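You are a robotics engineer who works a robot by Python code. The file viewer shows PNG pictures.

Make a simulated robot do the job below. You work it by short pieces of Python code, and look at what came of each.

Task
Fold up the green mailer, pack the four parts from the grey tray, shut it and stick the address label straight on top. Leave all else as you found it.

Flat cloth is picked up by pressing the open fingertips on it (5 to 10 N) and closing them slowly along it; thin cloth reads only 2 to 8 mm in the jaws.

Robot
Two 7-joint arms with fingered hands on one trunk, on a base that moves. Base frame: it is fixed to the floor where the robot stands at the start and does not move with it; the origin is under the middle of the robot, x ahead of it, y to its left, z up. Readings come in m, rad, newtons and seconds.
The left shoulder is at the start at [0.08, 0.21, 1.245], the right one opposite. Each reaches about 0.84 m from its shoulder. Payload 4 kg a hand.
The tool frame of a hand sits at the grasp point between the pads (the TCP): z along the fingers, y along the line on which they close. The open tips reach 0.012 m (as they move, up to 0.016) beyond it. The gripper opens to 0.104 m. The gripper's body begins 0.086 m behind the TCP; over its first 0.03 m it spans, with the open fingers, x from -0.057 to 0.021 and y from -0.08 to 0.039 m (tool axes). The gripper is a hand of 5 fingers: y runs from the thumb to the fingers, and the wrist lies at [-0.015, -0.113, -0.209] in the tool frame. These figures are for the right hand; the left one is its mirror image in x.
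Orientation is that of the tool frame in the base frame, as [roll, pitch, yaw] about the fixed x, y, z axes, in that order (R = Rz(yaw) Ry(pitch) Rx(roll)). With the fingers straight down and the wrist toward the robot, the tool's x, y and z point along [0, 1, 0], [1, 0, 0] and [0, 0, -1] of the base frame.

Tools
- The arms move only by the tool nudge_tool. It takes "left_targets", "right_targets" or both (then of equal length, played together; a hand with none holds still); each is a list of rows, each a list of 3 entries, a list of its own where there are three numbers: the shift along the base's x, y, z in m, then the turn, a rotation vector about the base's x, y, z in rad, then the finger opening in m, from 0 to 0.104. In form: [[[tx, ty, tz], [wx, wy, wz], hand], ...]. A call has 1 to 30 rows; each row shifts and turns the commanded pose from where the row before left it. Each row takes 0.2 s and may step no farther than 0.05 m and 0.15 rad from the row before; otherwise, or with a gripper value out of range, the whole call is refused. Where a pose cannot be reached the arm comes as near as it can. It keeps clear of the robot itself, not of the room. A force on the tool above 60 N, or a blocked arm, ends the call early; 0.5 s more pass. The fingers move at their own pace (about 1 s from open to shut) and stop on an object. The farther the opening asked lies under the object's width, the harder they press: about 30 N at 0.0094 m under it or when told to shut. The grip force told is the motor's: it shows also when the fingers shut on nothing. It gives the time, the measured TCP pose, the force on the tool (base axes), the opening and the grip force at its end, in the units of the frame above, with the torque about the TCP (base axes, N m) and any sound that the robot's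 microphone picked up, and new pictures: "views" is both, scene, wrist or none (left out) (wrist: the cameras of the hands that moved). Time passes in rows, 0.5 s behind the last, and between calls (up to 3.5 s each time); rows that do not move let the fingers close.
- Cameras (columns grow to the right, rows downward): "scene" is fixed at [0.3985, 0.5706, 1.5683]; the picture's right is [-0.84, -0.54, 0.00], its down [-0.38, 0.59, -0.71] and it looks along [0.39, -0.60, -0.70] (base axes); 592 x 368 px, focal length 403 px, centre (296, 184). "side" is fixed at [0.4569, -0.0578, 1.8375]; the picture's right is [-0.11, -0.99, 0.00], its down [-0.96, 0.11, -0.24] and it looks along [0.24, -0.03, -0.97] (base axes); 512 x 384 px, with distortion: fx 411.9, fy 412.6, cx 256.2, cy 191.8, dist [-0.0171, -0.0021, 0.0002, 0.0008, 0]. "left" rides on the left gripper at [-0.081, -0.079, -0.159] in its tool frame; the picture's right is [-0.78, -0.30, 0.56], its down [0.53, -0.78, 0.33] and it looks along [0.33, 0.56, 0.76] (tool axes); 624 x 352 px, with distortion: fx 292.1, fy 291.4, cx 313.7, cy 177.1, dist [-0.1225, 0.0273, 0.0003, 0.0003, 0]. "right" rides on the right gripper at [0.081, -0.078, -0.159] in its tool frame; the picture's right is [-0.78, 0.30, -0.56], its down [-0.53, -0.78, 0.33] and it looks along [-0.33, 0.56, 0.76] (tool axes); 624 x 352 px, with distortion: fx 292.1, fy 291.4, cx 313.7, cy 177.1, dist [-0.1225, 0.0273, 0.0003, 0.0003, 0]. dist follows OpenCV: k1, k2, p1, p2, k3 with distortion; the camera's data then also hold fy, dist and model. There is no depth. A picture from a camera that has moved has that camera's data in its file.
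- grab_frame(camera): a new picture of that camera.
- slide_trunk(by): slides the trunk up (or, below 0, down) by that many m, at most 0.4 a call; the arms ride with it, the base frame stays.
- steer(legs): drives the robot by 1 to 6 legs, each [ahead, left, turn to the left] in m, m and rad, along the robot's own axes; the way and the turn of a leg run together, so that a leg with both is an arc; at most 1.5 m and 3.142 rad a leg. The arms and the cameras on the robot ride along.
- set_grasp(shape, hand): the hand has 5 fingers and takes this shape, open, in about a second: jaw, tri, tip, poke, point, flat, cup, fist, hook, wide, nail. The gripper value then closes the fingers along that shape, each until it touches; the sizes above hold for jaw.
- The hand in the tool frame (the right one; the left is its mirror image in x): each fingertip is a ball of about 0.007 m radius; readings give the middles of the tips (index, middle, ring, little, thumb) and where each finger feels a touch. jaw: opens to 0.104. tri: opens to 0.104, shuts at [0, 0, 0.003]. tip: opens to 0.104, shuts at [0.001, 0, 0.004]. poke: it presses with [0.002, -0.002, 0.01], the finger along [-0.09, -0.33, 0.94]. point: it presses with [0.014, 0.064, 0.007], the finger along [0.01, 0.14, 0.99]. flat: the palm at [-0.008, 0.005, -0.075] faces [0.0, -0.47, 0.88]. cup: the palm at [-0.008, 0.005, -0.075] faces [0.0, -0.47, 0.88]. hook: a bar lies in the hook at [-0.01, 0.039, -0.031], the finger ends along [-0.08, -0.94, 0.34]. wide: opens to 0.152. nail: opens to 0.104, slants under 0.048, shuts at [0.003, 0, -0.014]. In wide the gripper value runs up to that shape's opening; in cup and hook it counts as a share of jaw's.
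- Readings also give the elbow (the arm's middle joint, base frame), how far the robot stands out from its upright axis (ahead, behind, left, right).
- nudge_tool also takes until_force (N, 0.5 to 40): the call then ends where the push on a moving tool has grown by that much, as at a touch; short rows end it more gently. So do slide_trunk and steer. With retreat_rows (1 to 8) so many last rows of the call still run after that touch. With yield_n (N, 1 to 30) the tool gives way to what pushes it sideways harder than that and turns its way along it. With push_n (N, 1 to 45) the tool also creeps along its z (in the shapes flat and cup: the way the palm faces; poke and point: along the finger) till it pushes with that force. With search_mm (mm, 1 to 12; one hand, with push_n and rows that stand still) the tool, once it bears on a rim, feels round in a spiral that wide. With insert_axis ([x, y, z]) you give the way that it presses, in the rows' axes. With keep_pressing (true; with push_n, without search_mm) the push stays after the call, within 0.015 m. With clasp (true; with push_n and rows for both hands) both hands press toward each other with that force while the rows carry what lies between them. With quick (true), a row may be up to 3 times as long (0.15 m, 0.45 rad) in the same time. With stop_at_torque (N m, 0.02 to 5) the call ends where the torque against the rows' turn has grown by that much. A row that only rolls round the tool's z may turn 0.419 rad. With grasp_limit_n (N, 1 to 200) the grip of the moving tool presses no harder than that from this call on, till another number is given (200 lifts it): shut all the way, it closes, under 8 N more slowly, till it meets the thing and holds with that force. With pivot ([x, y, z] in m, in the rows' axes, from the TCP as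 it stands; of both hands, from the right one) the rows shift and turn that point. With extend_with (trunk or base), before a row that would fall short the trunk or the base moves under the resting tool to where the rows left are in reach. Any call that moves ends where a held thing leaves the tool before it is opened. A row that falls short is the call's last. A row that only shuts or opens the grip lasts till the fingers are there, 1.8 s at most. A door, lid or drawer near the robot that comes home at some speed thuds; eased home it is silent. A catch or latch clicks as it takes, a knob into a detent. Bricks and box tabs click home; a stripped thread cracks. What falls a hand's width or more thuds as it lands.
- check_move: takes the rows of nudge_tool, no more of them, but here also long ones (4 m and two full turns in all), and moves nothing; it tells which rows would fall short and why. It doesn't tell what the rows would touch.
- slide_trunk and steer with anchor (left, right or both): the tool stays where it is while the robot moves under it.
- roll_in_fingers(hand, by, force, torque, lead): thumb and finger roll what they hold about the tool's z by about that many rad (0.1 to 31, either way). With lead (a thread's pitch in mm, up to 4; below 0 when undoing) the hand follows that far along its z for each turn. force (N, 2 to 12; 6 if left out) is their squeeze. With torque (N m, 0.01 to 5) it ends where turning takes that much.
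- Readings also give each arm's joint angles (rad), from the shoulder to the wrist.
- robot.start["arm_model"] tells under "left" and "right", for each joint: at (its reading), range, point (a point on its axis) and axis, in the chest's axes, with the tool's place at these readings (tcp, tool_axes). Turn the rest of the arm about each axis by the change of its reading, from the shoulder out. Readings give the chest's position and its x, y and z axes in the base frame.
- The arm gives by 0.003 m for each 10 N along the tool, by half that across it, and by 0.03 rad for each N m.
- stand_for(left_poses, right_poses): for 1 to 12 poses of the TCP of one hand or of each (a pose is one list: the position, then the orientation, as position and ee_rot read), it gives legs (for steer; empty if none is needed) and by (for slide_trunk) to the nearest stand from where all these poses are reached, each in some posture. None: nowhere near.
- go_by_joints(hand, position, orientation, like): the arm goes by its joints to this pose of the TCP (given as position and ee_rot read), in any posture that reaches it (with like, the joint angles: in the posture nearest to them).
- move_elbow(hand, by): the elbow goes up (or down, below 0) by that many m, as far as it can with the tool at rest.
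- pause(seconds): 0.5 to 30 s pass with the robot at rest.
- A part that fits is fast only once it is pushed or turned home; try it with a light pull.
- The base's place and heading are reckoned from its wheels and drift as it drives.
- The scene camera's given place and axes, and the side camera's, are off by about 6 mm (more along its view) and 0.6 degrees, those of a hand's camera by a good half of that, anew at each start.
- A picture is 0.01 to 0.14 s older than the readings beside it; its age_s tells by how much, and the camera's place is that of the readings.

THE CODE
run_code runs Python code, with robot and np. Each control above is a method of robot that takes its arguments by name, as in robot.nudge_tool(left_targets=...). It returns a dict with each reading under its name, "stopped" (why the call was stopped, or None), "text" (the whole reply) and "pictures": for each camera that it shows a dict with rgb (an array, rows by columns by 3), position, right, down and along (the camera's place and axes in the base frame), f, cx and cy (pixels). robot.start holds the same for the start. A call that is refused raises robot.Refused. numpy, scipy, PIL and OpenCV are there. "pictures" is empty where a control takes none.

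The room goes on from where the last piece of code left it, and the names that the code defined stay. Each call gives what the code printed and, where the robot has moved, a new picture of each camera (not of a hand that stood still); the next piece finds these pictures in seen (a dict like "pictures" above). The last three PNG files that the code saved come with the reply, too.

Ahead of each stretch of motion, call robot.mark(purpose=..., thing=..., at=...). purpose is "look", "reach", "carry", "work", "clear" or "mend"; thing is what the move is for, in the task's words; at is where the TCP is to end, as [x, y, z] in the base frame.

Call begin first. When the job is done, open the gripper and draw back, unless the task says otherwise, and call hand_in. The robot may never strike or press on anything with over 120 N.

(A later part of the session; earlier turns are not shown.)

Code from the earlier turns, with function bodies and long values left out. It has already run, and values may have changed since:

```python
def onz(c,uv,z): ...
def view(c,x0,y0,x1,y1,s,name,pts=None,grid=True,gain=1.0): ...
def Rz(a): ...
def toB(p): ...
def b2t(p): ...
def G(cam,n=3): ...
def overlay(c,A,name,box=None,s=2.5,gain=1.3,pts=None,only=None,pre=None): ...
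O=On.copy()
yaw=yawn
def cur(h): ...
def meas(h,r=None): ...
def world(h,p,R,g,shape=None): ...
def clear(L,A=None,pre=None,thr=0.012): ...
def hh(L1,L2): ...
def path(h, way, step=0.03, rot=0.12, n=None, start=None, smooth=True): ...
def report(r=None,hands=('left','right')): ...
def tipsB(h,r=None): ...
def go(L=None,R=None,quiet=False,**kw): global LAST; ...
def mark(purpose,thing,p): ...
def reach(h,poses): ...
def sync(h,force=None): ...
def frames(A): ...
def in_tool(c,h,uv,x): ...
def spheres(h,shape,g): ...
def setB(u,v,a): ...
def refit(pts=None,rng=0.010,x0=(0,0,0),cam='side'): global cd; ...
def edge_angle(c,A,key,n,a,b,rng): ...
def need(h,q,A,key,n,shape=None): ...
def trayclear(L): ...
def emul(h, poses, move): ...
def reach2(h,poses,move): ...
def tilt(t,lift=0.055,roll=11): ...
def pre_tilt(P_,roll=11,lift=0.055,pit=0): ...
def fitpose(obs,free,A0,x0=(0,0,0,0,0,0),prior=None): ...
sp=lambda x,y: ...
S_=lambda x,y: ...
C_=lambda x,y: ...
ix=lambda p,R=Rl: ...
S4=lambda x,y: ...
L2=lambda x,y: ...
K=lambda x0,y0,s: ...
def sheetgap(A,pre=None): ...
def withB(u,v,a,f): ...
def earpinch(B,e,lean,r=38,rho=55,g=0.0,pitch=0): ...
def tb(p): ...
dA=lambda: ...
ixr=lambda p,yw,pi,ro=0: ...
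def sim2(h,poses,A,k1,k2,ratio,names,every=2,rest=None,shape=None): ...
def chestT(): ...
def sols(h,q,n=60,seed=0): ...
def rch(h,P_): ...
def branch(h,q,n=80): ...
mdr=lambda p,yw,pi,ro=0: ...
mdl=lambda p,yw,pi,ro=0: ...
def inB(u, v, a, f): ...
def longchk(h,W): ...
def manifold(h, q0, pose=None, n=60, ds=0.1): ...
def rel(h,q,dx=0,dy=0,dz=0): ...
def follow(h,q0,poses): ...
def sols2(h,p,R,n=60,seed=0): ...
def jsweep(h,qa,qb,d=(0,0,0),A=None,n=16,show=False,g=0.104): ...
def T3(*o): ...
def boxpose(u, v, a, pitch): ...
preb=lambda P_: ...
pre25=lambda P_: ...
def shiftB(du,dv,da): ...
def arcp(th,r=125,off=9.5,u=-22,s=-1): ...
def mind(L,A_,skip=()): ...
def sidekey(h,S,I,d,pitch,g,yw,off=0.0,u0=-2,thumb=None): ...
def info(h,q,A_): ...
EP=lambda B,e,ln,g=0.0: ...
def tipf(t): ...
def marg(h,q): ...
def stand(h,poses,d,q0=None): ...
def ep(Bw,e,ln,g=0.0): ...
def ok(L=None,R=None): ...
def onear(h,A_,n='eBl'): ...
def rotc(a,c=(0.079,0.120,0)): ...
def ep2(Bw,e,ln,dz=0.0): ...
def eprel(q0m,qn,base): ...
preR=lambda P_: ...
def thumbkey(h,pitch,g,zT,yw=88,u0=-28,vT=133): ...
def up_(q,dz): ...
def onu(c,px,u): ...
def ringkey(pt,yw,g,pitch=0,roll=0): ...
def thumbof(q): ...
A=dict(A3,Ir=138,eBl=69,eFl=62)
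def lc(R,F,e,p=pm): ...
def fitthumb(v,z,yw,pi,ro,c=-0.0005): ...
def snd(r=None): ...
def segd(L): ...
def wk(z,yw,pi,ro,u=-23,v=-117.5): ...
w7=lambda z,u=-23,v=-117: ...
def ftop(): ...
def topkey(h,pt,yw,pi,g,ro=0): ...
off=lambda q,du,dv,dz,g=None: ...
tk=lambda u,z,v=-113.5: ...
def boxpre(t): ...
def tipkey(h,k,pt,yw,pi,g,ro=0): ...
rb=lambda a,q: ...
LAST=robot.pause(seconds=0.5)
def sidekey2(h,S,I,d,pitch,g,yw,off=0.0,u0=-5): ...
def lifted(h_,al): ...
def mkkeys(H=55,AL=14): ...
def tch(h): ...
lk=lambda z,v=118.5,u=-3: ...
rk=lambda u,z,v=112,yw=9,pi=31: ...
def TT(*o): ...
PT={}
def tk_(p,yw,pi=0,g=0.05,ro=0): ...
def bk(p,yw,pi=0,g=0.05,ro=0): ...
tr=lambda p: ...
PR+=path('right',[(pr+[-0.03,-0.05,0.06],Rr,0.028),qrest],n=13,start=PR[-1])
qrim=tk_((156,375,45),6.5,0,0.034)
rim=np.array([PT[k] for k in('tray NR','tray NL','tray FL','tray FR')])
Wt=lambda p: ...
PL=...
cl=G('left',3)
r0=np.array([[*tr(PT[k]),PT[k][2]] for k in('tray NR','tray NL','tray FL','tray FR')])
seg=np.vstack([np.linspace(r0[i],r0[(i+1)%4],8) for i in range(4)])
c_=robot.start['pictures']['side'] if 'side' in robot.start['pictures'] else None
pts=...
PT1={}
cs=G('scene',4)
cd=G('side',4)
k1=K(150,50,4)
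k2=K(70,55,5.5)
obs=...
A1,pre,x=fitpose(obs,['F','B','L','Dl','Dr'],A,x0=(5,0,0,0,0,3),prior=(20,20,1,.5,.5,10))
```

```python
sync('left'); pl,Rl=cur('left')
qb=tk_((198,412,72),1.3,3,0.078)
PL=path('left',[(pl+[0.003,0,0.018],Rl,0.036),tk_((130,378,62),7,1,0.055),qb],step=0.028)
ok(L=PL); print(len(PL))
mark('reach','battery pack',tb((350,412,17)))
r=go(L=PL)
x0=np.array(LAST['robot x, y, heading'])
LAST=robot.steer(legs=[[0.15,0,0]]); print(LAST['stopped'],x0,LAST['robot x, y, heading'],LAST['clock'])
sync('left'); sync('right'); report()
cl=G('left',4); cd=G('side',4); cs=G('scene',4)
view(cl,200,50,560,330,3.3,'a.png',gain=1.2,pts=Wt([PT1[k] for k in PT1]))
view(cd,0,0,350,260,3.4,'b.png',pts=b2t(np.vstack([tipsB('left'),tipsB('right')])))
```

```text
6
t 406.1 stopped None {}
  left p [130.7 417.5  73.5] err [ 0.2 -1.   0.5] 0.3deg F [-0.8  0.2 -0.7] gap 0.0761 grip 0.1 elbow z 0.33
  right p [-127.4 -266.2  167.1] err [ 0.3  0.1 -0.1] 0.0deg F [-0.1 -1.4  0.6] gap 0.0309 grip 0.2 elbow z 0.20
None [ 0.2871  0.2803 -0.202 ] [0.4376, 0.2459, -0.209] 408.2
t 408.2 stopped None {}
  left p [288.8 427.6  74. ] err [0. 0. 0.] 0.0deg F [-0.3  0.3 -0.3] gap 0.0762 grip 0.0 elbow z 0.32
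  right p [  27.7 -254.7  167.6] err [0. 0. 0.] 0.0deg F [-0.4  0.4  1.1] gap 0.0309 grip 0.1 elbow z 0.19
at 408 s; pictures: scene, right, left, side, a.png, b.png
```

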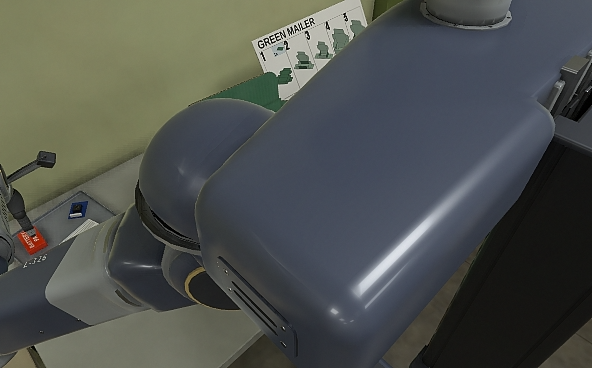

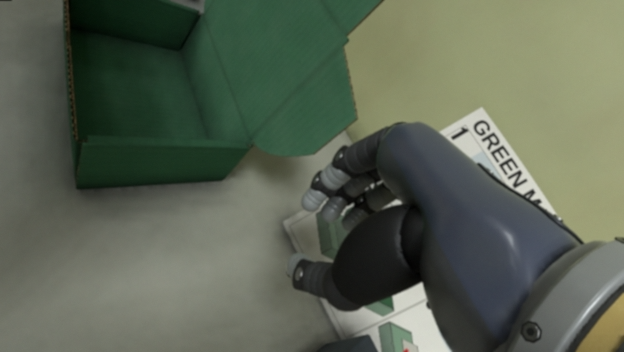

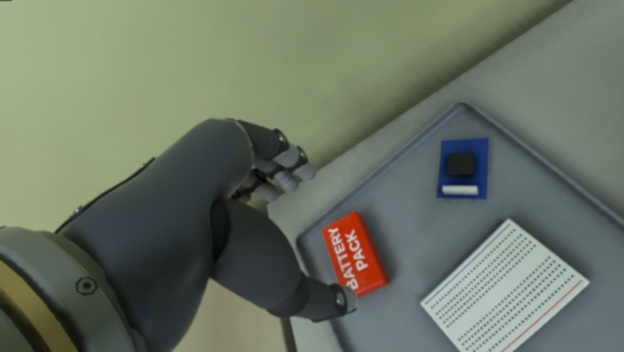

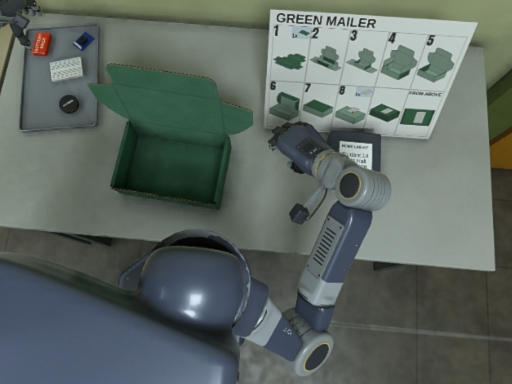

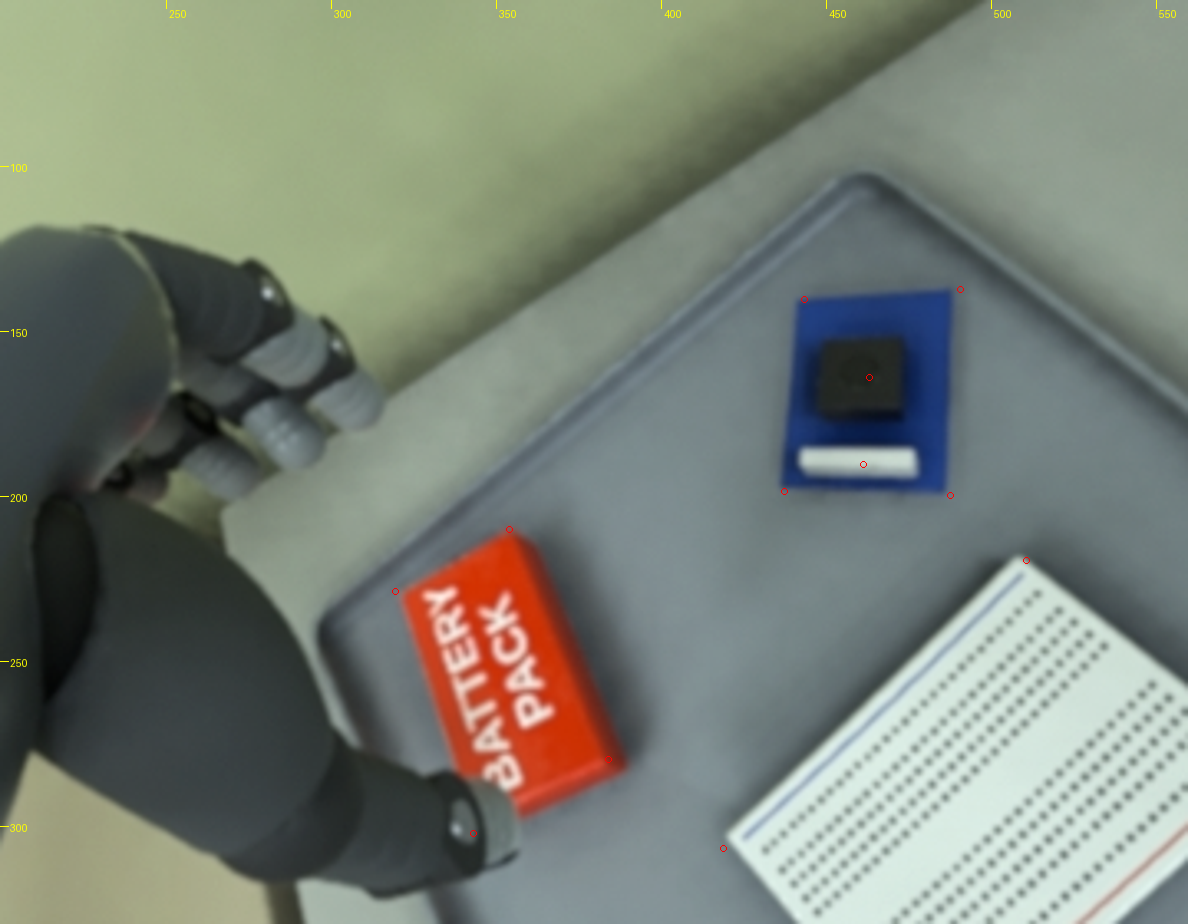

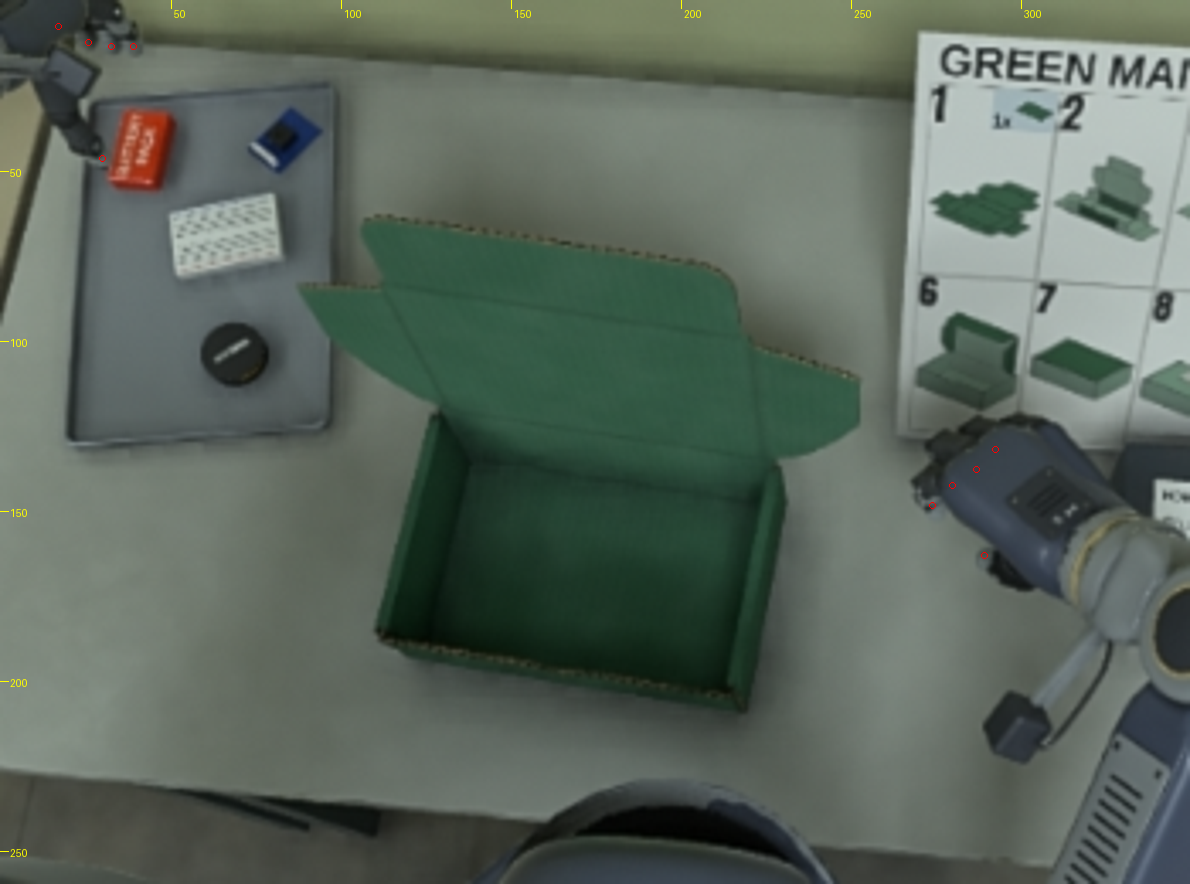

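```python
k=K(200,50,3.3); ZT_=lambda z:O[2]+z/1000
oz=lambda c,uv,z:np.round(toB(onz(c,uv,ZT_(z)))*1000,1)
FL_,FR_,NR_=[oz(cl,k(*p),18.5) for p in((402,592),(513,528),(613,762))]; print(FL_,FR_,NR_)
print('rim',[oz(cl,k(*p),11.5) for p in((420,560),(500,485))])
PCB=[oz(cl,k(*p),4.8) for p in((797,299),(951,289),(946,492),(781,487))]; print(PCB)
print('chip',[oz(cl,k(*p),14.5) for p in((818,340),(903,337),(902,408),(815,409))],'conn',[oz(cl,k(*p),12.8) for p in((800,449),(915,449),(916,468),(800,467))])
cb=(FL_+NR_)/2; ab=np.degrees(np.arctan2(*(FR_-NR_)[[1,0]])); print(cb,ab)
g0=(cb[0]-2.5,cb[1]-2.5)
PL=[tk_((*g0,z),1.3,pi,0.078) for z,pi in((55,2),(36,1),(24,0),(18,0))]+[tk_((g0[0]+1,g0[1],17.5),1.3,0,0.055)]*5
ok(L=PL)
mark('reach','battery pack',PL[-1][0])
r=go(L=PL,grasp_limit_n=12); print(tch('left'),snd())
cl=G('left',2); view(cl,200,50,560,330,3.3,'a.png',gain=1.2)
```

```text
[383.7 432.   18.5] [383.8 396.7  18.5] [321.2 394.7  18.5]
rim [array([393.4, 427.5,  11.5]), array([401. , 398.1,  11.5])]
[array([406.6, 309.1,   4.8]), array([386.9, 279.6,   4.8]), array([345.3, 306.6,   4.8]), array([364.9, 336.1,   4.8])]
chip [array([388.1, 311.3,  14.5]), array([377.6, 296. ,  14.5]), array([363. , 305. ,  14.5]), array([373.2, 320.4,  14.5])] conn [array([367.3, 327.8,  12.8]), array([354.1, 307.5,  12.8]), array([350.3, 309.5,  12.8]), array([363.5, 329.9,  12.8])]
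[352.45 413.35  18.5 ] 1.8299136395070639
t 410.0 stopped None {'left_mean force': [-0.12, 0.24, 0.06], 'left_touch': [[-0.0058, 0.033, 0.004], [0.011, 0.0311, 0.0043], [0.023, 0.0318, 0.0005], None, [-0.0007, -0.0307, 0.0033]], 'right_mean force': [-0.07, -0.11, 0.04]}
  left p [281.  428.3  16.9] err [-2.1 -0.9 -1.6] 0.2deg F [-0.5 -0.4  0. ] gap 0.0583 grip 11.5 elbow z 0.31
  right p [  27.4 -254.6  167.6] err [-0.2  0.1  0. ] 0.0deg F [ 0.5  0.5 -0.1] gap 0.0309 grip 0.1 elbow z 0.19
[array([314.4, 425.8,  12.9]), array([310.8, 442.4,  12.6]), array([310.3, 454.3,  16.4]), None, array([250.5, 424.5,  13.5])] []
at 410 s; pictures: scene, left, side, a.png
```

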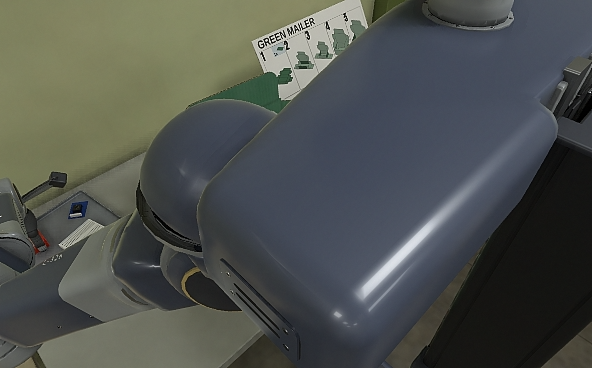

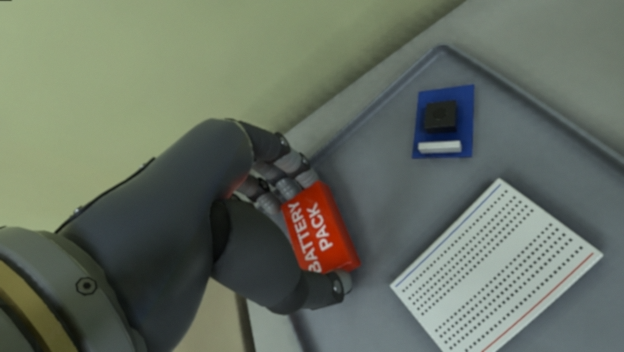

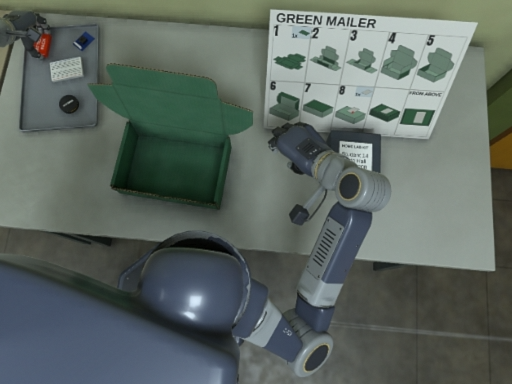

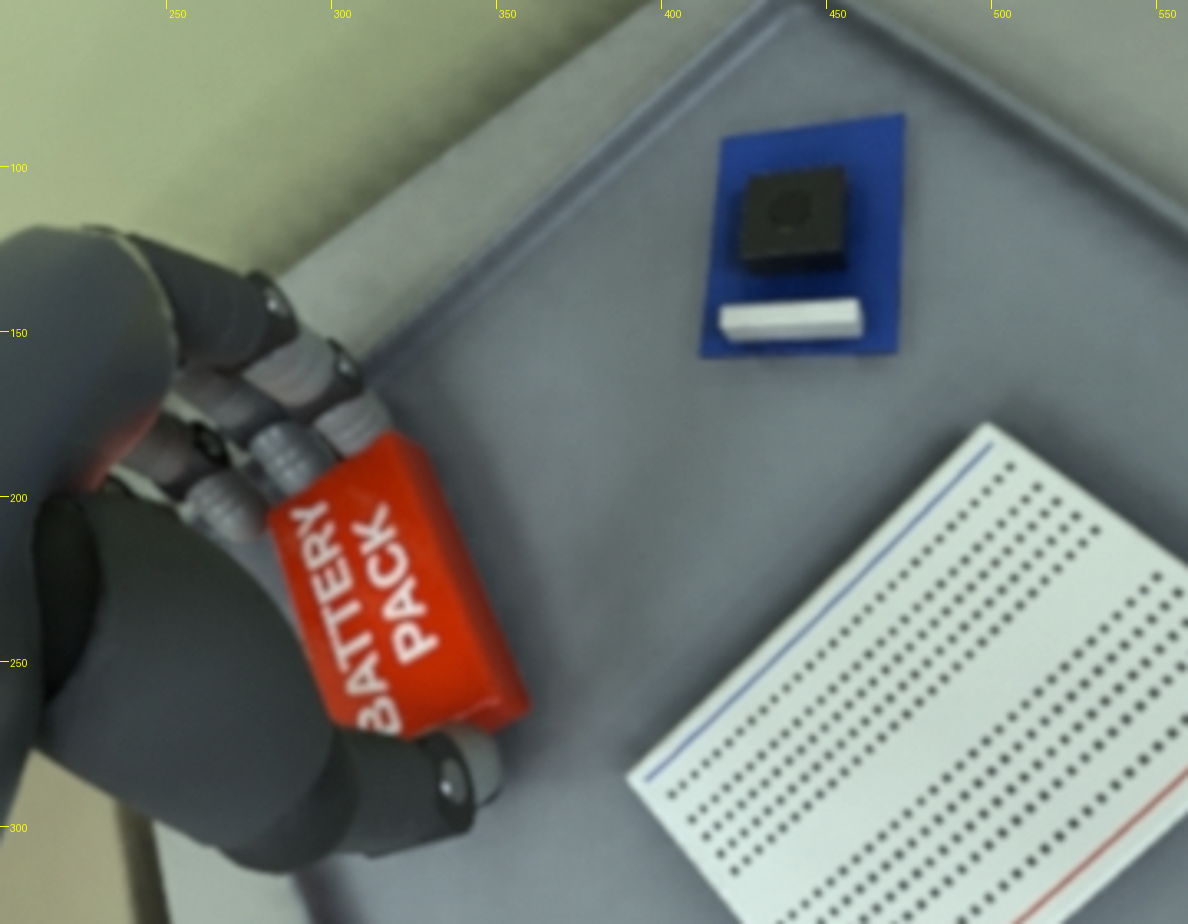

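```python
print('chip',[oz(cl,k(*p),14.5) for p in((748,176),(845,167),(843,254),(741,259))],'conn',[oz(cl,k(*p),12.8) for p in((722,305),(858,298),(857,318),(720,324))],[oz(cl,k(*p),4.8) for p in((723,138),(905,114),(897,353),(699,357))])
def carry(g,place,yw_end=-90):
    p,R=cur('left'); y0=np.degrees(np.arctan2(R[1,1],R[0,1]))
    pt=toB(b2t(p)).ravel()*1000
    way=[(p+[0,0,0.03],R,g),bk((max(min(p[0]*1000-70,130),60),min(p[1]*1000,345)-10,100),y0+(yw_end-y0)*0.25,0,g),bk((-8,235,122),y0+(yw_end-y0)*0.65,0,g),bk((-18,130,122),y0+(yw_end-y0)*0.92,0,g),bk((place[0],place[1]+8,105),yw_end,0,g),bk((place[0],place[1],60),yw_end,0,g),bk((place[0],place[1],place[2]+8),yw_end,0,g)]
    P_=[(p+[0,0,0.008],R,g)]; P_+=path('left',way,step=0.036,rot=0.13,start=P_[0]); return P_
def chk(P_,thr=0.01,extra=None):
    for q in P_:
        c=clear(world('left',*q),A,thr=thr); c.pop('table',None); c.pop('base',None)
        if c: print(np.round(q[0]*1000),c)
    print(len(P_),reach('left',P_), hh(world('left',*P_[-1]),world('right',*meas('right'),0.03)))
PL=carry(0.055,(-48,-38,15.5)); chk(PL)
```

```text
chip [array([388.3, 310.2,  14.5]), array([378.1, 295.7,  14.5]), array([363. , 305.1,  14.5]), array([373.4, 319.8,  14.5])] conn [array([368.2, 327.1,  12.8]), array([355. , 307.2,  12.8]), array([351.9, 309.3,  12.8]), array([365. , 329.2,  12.8])] [array([406.9, 308.7,   4.8]), array([387.2, 279.4,   4.8]), array([346. , 306.5,   4.8]), array([365.7, 336. ,   4.8])]
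23 ['every row is in reach'] palm-index 168
at 410 s; pictures: scene, side
```

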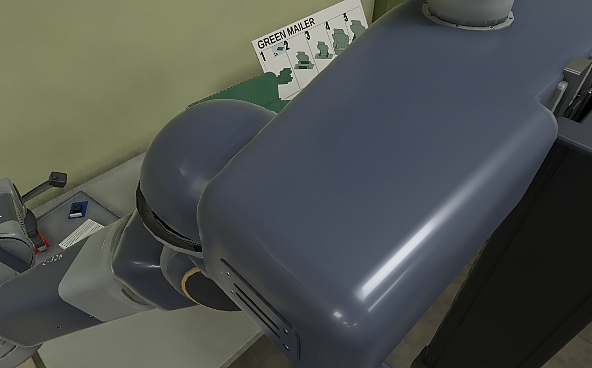

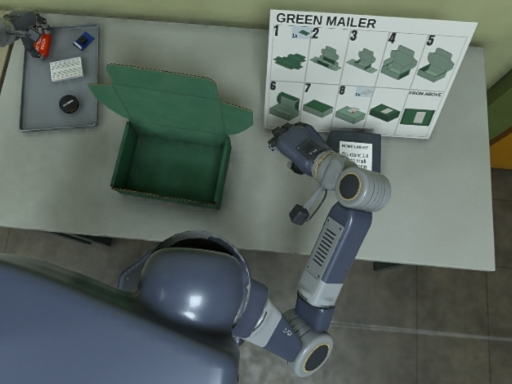

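```python
mark('carry','battery pack',np.array([-48,-38,15])/1000)
r=go(L=PL)
if not r['stopped']:
    r=go(L=[bk((-48,-38,z),-90,0,0.055) for z in (18,15,12.5)],until_force=3)
print(tch('left'),snd())
cl=G('left',2); overlay(cl,A,'a.png',None,2,1.5,only=['base','F','Sr','Sl'])
```

```text
t 415.1 stopped None {'left_touch': [[-0.0064, 0.0317, 0.0042], [0.0111, 0.0317, 0.0041], [0.0233, 0.0323, -0.0007], None, [0.0001, -0.0319, 0.0026]]}
  left p [-47.8 -41.4  23. ] err [ 0.2 -3.4 -0.5] 0.3deg F [ 0.5 -0.4 -0.6] gap 0.0585 grip 9.7 elbow z 0.28
  right p [  28.3 -256.6  166.8] err [ 0.7 -1.9 -0.8] 0.0deg F [ 1.2 -0.2  0.9] gap 0.0309 grip 0.1 elbow z 0.19
t 416.3 stopped stopped in row 3 (left hand): the force on the tool changed by as much as was asked; the commanded pose now lies on the row's line, as far along as the tool got {'left_touch': [[-0.0058, 0.032, 0.0039], [0.0112, 0.032, 0.0042], [0.0224, 0.0327, -0.0003], None, [0.0, -0.0323, 0.0035]]}
  left p [-47.1 -40.3  15.6] err [0. 0. 0.] 0.0deg F [ 0.  -0.1  0. ] gap 0.0585 grip 10.1 elbow z 0.27
  right p [  28.4 -256.5  166.7] err [ 0.7 -1.8 -0.9] 0.0deg F [-0.2 -0.1 -0.2] gap 0.0309 grip 0.0 elbow z 0.19
[array([-52.8, -72.3,  11.6]), array([-35.8, -72.2,  11.3]), array([-24.6, -72.9,  15.8]), None, array([-47.3,  -8. ,  12.1])] []
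at 416 s; pictures: scene, left, side, a.png
```

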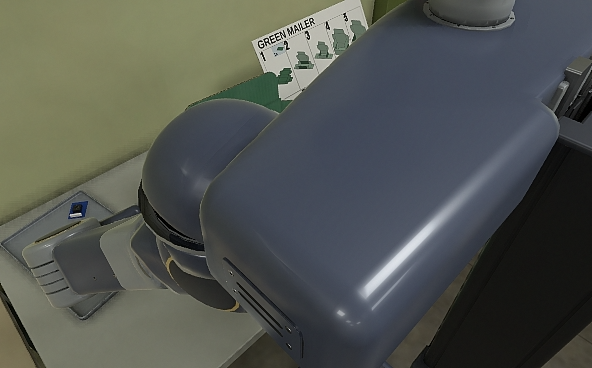

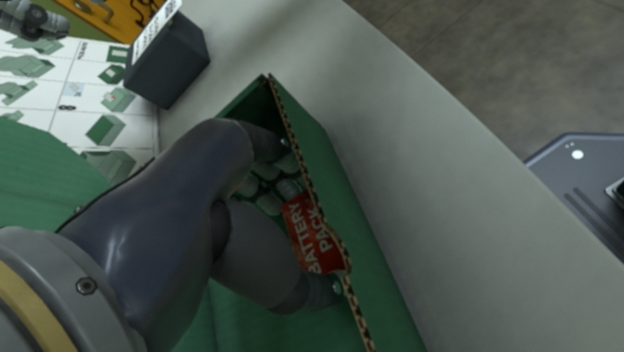

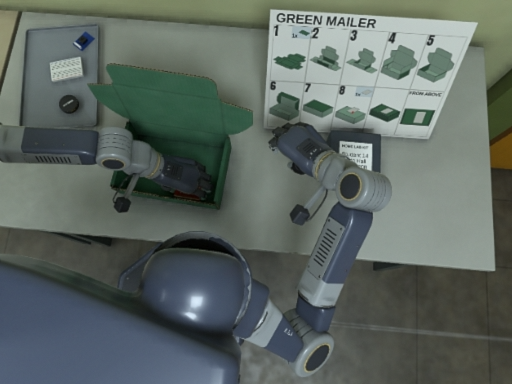

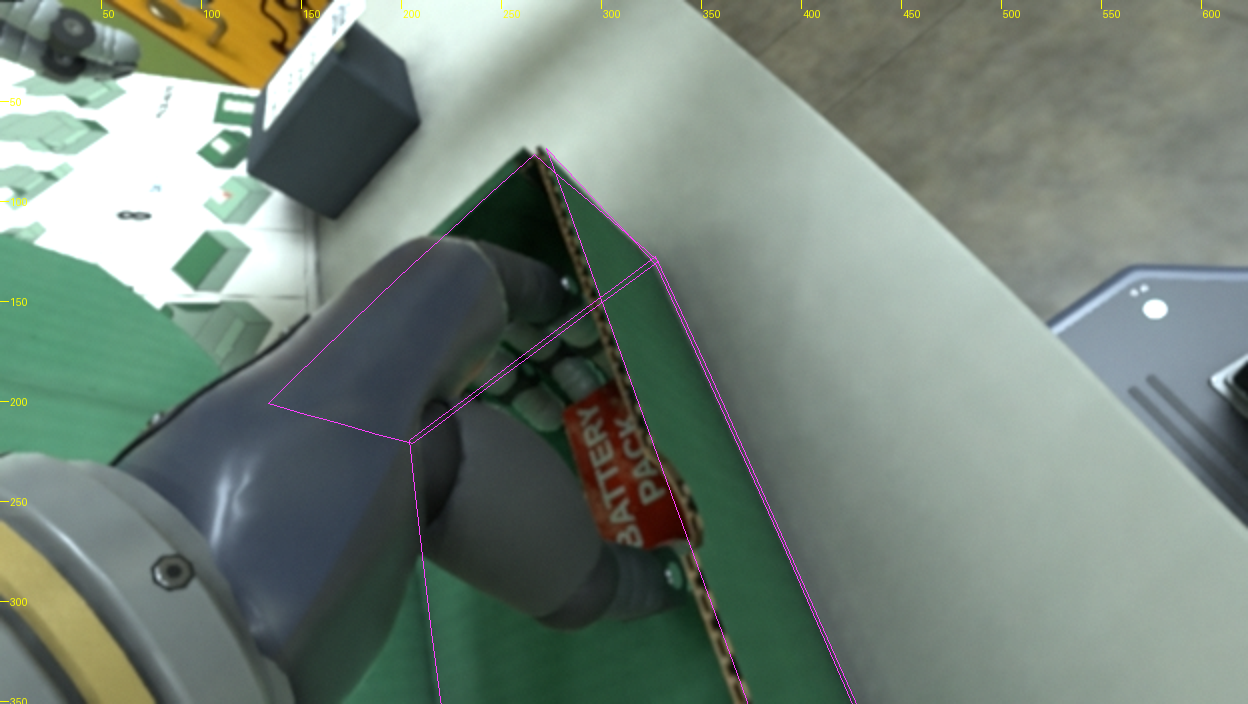

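```python
def fetch(gopen,pick,yw,pi,g,zpre=45):
    p,R=cur('left'); P_=[(p,R,gopen),(p+[0,0,0.002],R,gopen)]
    qp=tk_((pick[0],pick[1],zpre),yw,pi,g); y1=np.degrees(np.arctan2(qp[1][1,1],qp[1][0,1])); y0=-90; gm=(gopen+g)/2
    vv=min(qp[0][1]*1000,345)-10
    way=[(p+[0,0.001,0.04],R,gopen),(np.array([p[0],p[1]+0.012,0.098]),R,gopen),bk((-18,135,108),y0+(y1-y0)*0.1,0,gm),bk((-8,235,108),y0+(y1-y0)*0.4,0,gm),bk((max(min(qp[0][0]*1000-70,130),60),vv,92),y0+(y1-y0)*0.8,pi,g),(qp[0]+[-0.012,0,0.022],qp[1],g),qp]
    return P_+path('left',way,step=0.04,rot=0.13,start=P_[-1])
PK=(369.0,309.3)
PL=fetch(0.073,PK,-33.2,3,0.044); chk(PL+[tk_((*PK,15.5),-33.2,3,0.044)])
ok(L=PL)
mark('reach','blue circuit board',tb((*PK,16)))
r=go(L=PL); print(snd())
cl=G('left',3); view(cl,220,100,460,330,5,'a.png',gain=1.3,pts=Wt(PCB))
cd=G('side',2); view(cd,90,110,260,220,6,'b.png',gain=1.5)
```

```text
[-47. -40.  16.] {'eFr': 'middle 9', 'Ir': 'middle 7'}
[-47. -40.  18.] {'eFr': 'middle 9', 'Ir': 'middle 7'}
21 ['every row is in reach'] cam-index 511
t 421.8 stopped None {}
  left p [308.2 333.3  43. ] err [-0.7  4.  -3. ] 0.2deg F [0.5 0.6 0. ] gap 0.0445 grip 0.1 elbow z 0.31
  right p [  27.5 -254.4  166.6] err [-0.2  0.3 -1. ] 0.1deg F [0.5 0.2 0.2] gap 0.0309 grip 0.0 elbow z 0.20
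[]
at 422 s; pictures: scene, left, side, a.png, b.png
```

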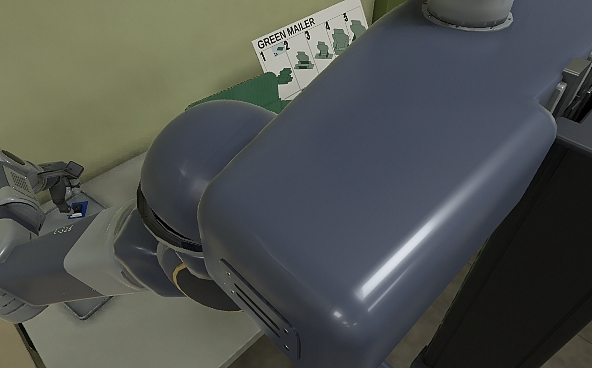

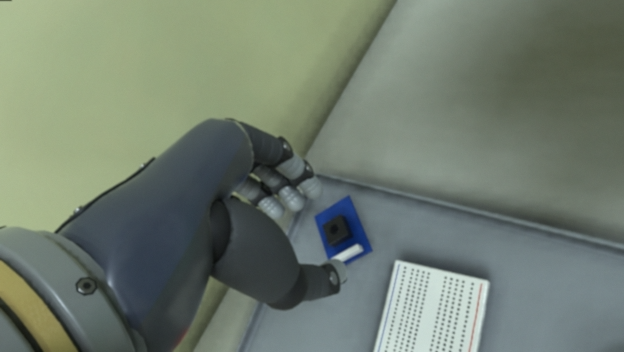

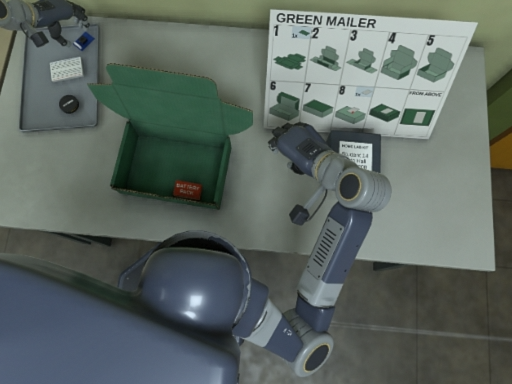

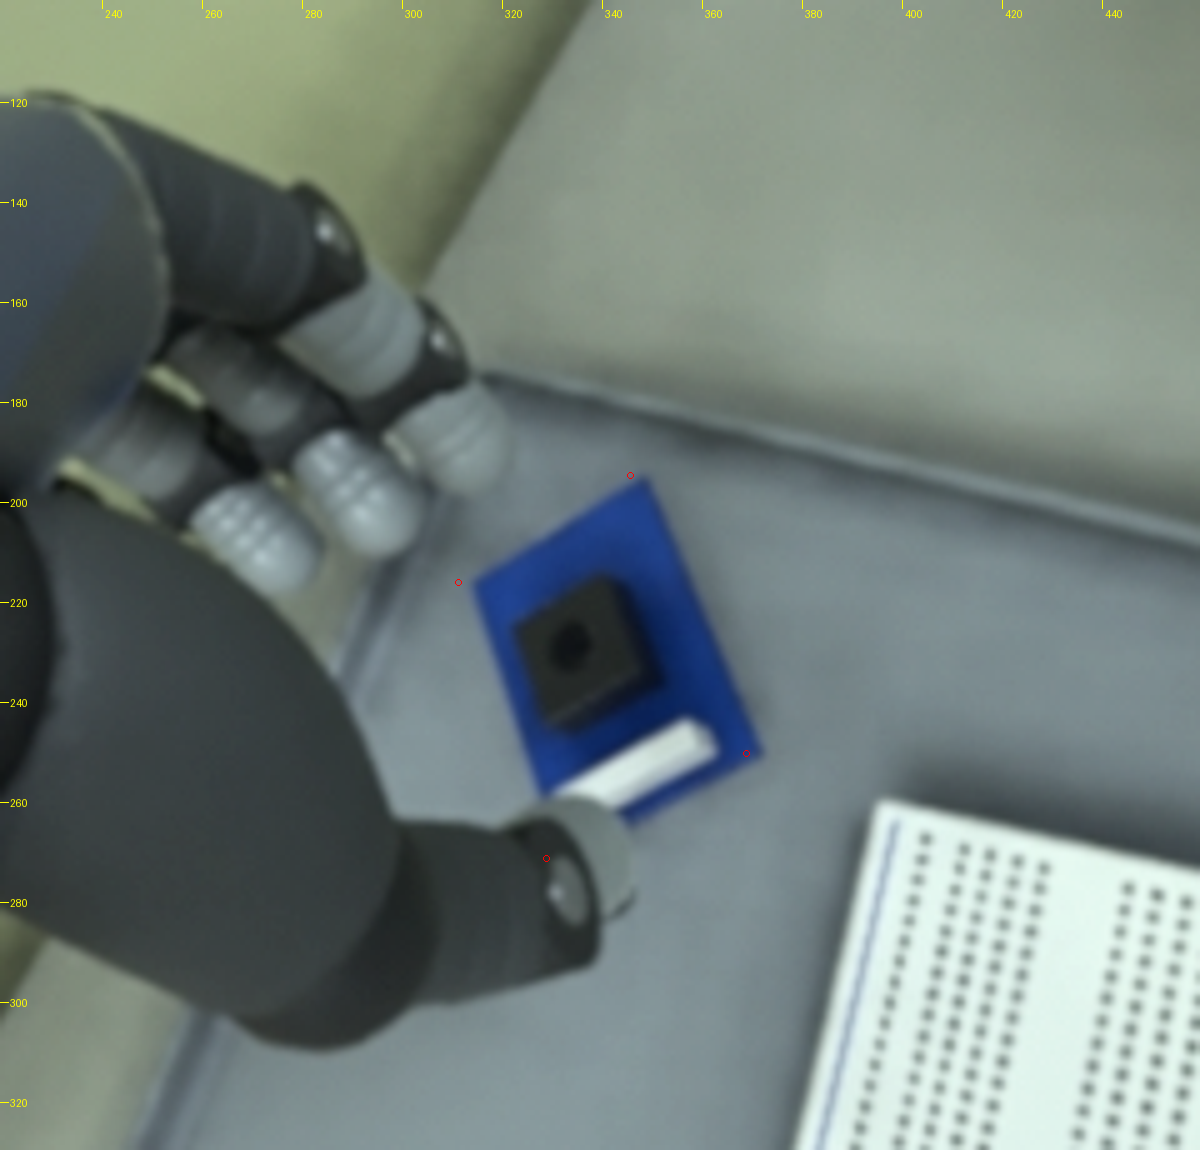

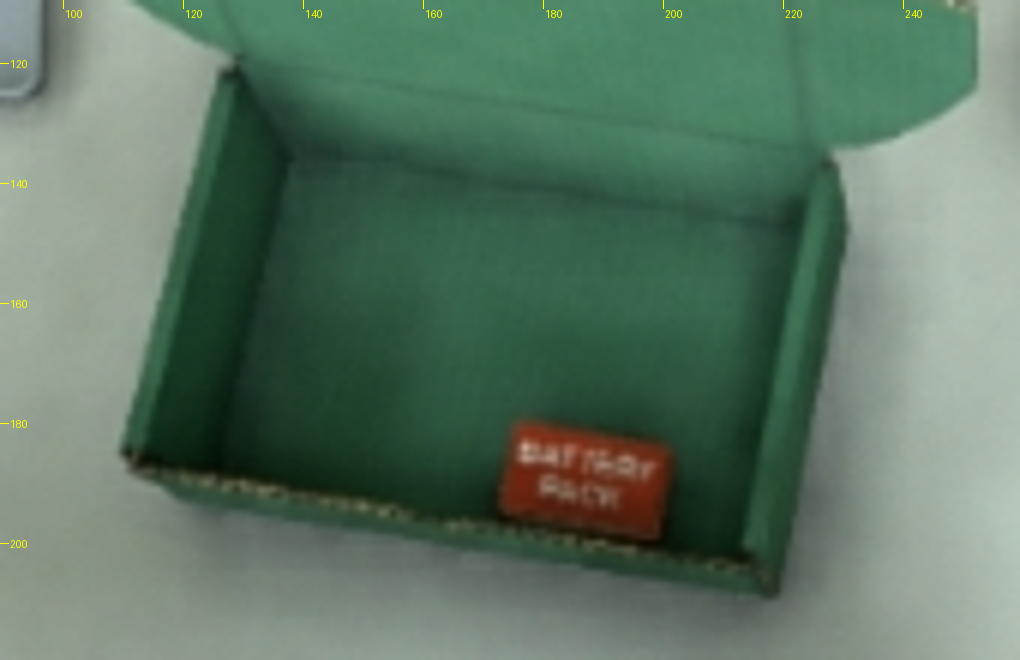

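```python
LAST=robot.pause(seconds=0.5); report(hands=('left',)); sync('left')
cl=G('left',3); k=K(220,100,5)
a_,b_,c_=[oz(cl,k(*p),4.8) for p in((471,581),(648,476),(765,754))]; print(a_,b_,c_)
ch=[oz(cl,k(*p),14.5) for p in((513,626),(607,573),(646,669),(549,722))]; print(ch, np.mean(ch,0))
ax=(b_-c_)[:2]; ax/=np.linalg.norm(ax); yw_=np.degrees(np.arctan2(ax[1],ax[0])); xh=np.array([-ax[1],ax[0]])
PK=np.mean(ch,0)[:2]-6.2*ax-2.5*xh; print(PK,yw_)
PL=[tk_((*PK,z),yw_,3,0.044) for z in (33,23,17,15.8)]
ok(L=PL)
r=go(L=PL+[PL[-1]]); print(tch('left'))
r=go(L=[tk_((*PK,15.8),yw_,3,0.022)]*5,grasp_limit_n=8); print(tch('left'),snd())
cl=G('left',2); view(cl,220,130,420,310,6,'a.png',gain=1.3)
```

```text
t 422.3 stopped None {'left_mean force': [-0.15, 0.01, 0.12], 'right_mean force': [0.19, 0.26, -0.05]}
  left p [307.9 331.3  42.1] err [-1.1  2.  -3.9] 0.2deg F [-0.2  0.5  0.3] gap 0.0445 grip 0.0 elbow z 0.32
[405.8 306.4   4.8] [385.3 277.1   4.8] [344.2 304.    4.8]
[array([386.2, 307.7,  14.5]), array([376.1, 293.4,  14.5]), array([361.9, 302.3,  14.5]), array([371.7, 316.5,  14.5])] [373.975 304.975  14.5  ]
[367.4183 306.2785] -33.20479584763944
t 423.7 stopped None {}
  left p [306.1 327.2  18.6] err [-1.4  1.   1.8] 0.2deg F [-0.8  0.5  0.3] gap 0.0445 grip 0.0 elbow z 0.30
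  right p [  26.7 -255.7  168.1] err [-1.  -1.   0.5] 0.0deg F [0.2 0.4 0.8] gap 0.0309 grip 0.0 elbow z 0.20
[]
t 426.3 stopped None {'left_mean force': [0.12, -0.1, 0.95], 'left_touch': [None, None, None, None, [0.0004, -0.0171, 0.0105]], 'right_mean force': [0.07, -0.03, 0.08]}
  left p [305.6 327.2  20.3] err [-2.   1.1  3.5] 0.2deg F [-0.2 -1.4  2.5] gap 0.0204 grip 0.0 elbow z 0.31
  right p [  26.6 -256.   168. ] err [-1.1 -1.4  0.4] 0.0deg F [ 0.8  0.  -0.1] gap 0.0309 grip 0.0 elbow z 0.20
[None, None, None, None, array([291.3, 335.5,   8.9])] []
at 426 s; pictures: scene, left, side, a.png
```

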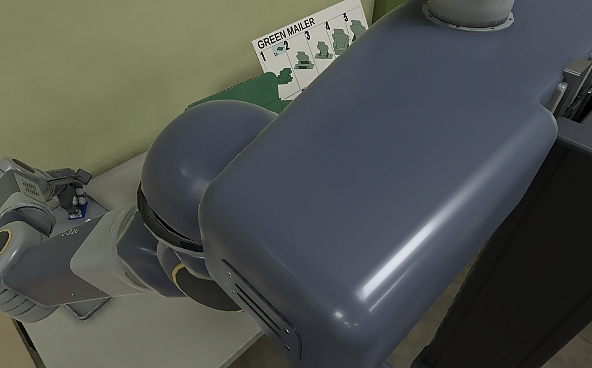

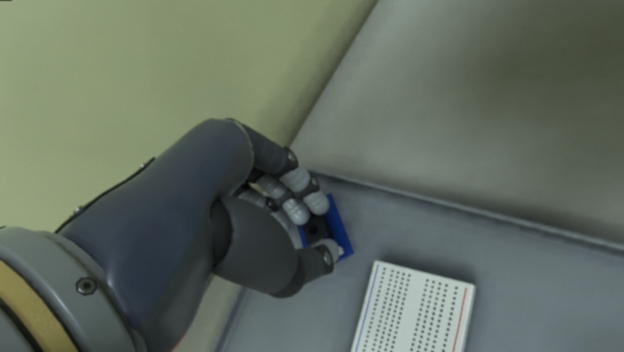

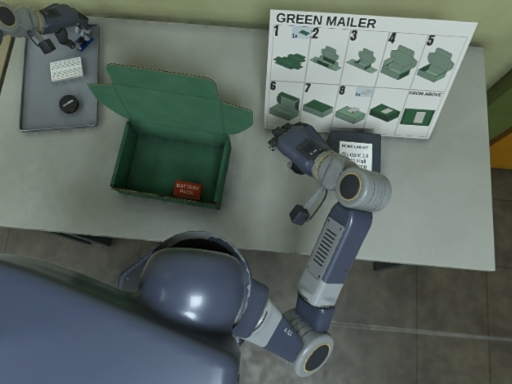

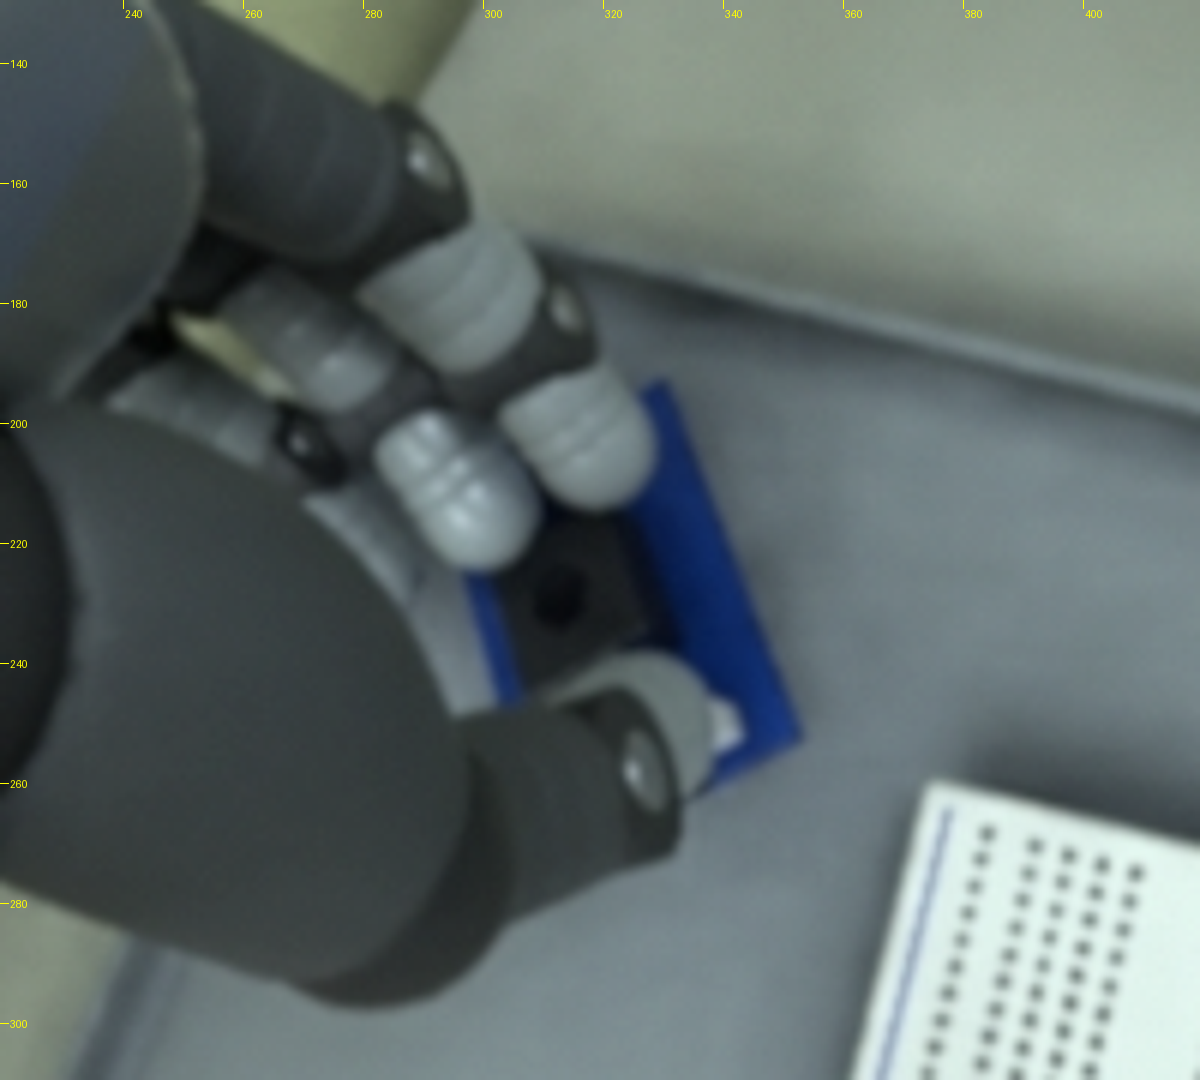

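```python
k=K(220,130,6)
hole=oz(cl,k(560,597),8.4); e1,e2=oz(cl,k(665,377),0.6),oz(cl,k(805,740),0.6); print(hole,e1,e2)
ax=(e1-e2)[:2]; ax/=np.linalg.norm(ax); xh=np.array([-ax[1],ax[0]]); cen=(e1+e2)[:2]/2+17.7*xh; print(cen,np.degrees(np.arctan2(ax[1],ax[0])))
PK=(hole[:2]+cen)/2-6.2*ax-2.5*xh; print(PK, toB(b2t(meas('left')[0]))*1000)
sync('left')
PL=[tk_((*PK,20.5),yw_,3,0.036),tk_((*PK,20.5),yw_,3,0.046),tk_((*PK,17),yw_,3,0.046)]
mark('mend','blue circuit board',tb((*PK,11.5)))
r=go(L=PL); r=go(L=[tk_((*PK,z),yw_,3,0.046) for z in (14,12,10,8.5)],until_force=2.5); print(tch('left'))
```

```text
[378.4 309.4   8.4] [387.9 280.1   0.6] [344.8 307.5   0.6]
[375.846  308.7371] -32.445379507110665
[370.5495 310.2851] [365.5303 307.489   19.2605]
t 427.9 stopped None {'left_touch': [None, None, None, None, [0.0005, -0.0355, 0.0091]]}
  left p [310.1 332.1  21.5] err [-0.3  1.7  3.5] 0.4deg F [-1.4  0.3  5.3] gap 0.0495 grip 0.0 elbow z 0.31
  right p [  28.  -256.   168.1] err [ 0.3 -1.3  0.5] 0.0deg F [ 1.2 -0.4 -1.3] gap 0.0309 grip 0.1 elbow z 0.20
t 429.1 stopped stopped in row 2 (left hand): the force on the tool changed by as much as was asked; the commanded pose now lies on the row's line, as far along as the tool got {'left_touch': [None, None, None, None, [-0.0003, -0.0289, 0.0111]]}
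  left p [312.2 331.   21.8] err [0.1 0.2 0.6] 0.0deg F [0.6 1.4 1.9] gap 0.0444 grip 0.0 elbow z 0.31
  right p [  28.5 -255.9  168. ] err [ 0.8 -1.2  0.4] 0.0deg F [-0.  -0.2  0.8] gap 0.0309 grip 0.0 elbow z 0.20
[None, None, None, None, array([287.2, 344.5,   9.4])]
at 429 s; pictures: scene, left, side
```

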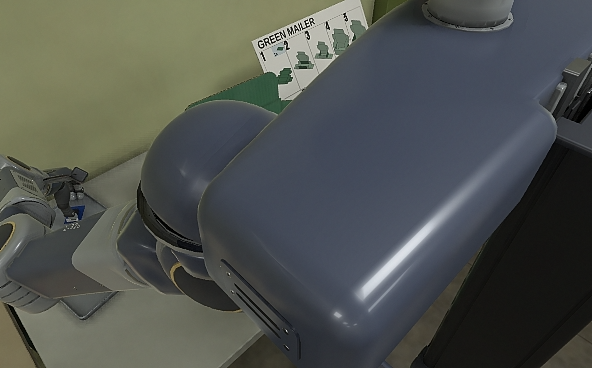

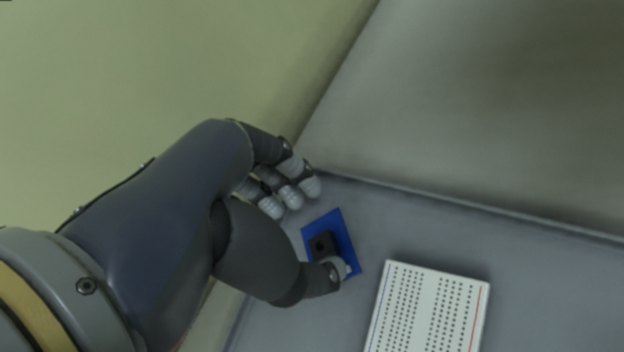

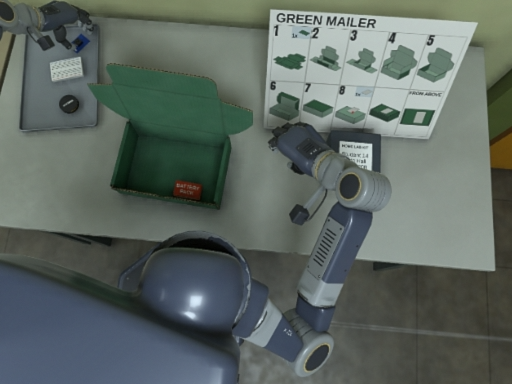

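```python
sync('left'); p,R=meas('left')
r=go(L=[(p+[0,0,0.006],R,0.046),(p+[-0.003,0.002,0.010],R,0.046),(p+[-0.007,0.004,0.010],R,0.046),(p+[-0.007,0.004,0.010],R,0.046)]); print(tch('left'))
cl=G('left',4); view(cl,260,160,400,300,8,'a.png',gain=1.5)
```

```text
t 430.1 stopped None {}
  left p [304.8 334.5  30.6] err [-0.4 -0.5 -1.2] 0.5deg F [-0.3  1.  -0.1] gap 0.0459 grip 0.1 elbow z 0.31
  right p [  26.8 -254.2  167.9] err [-0.9  0.5  0.3] 0.0deg F [ 0.6 -0.   0.5] gap 0.0309 grip 0.1 elbow z 0.20
[]
at 430 s; pictures: scene, left, side, a.png
```

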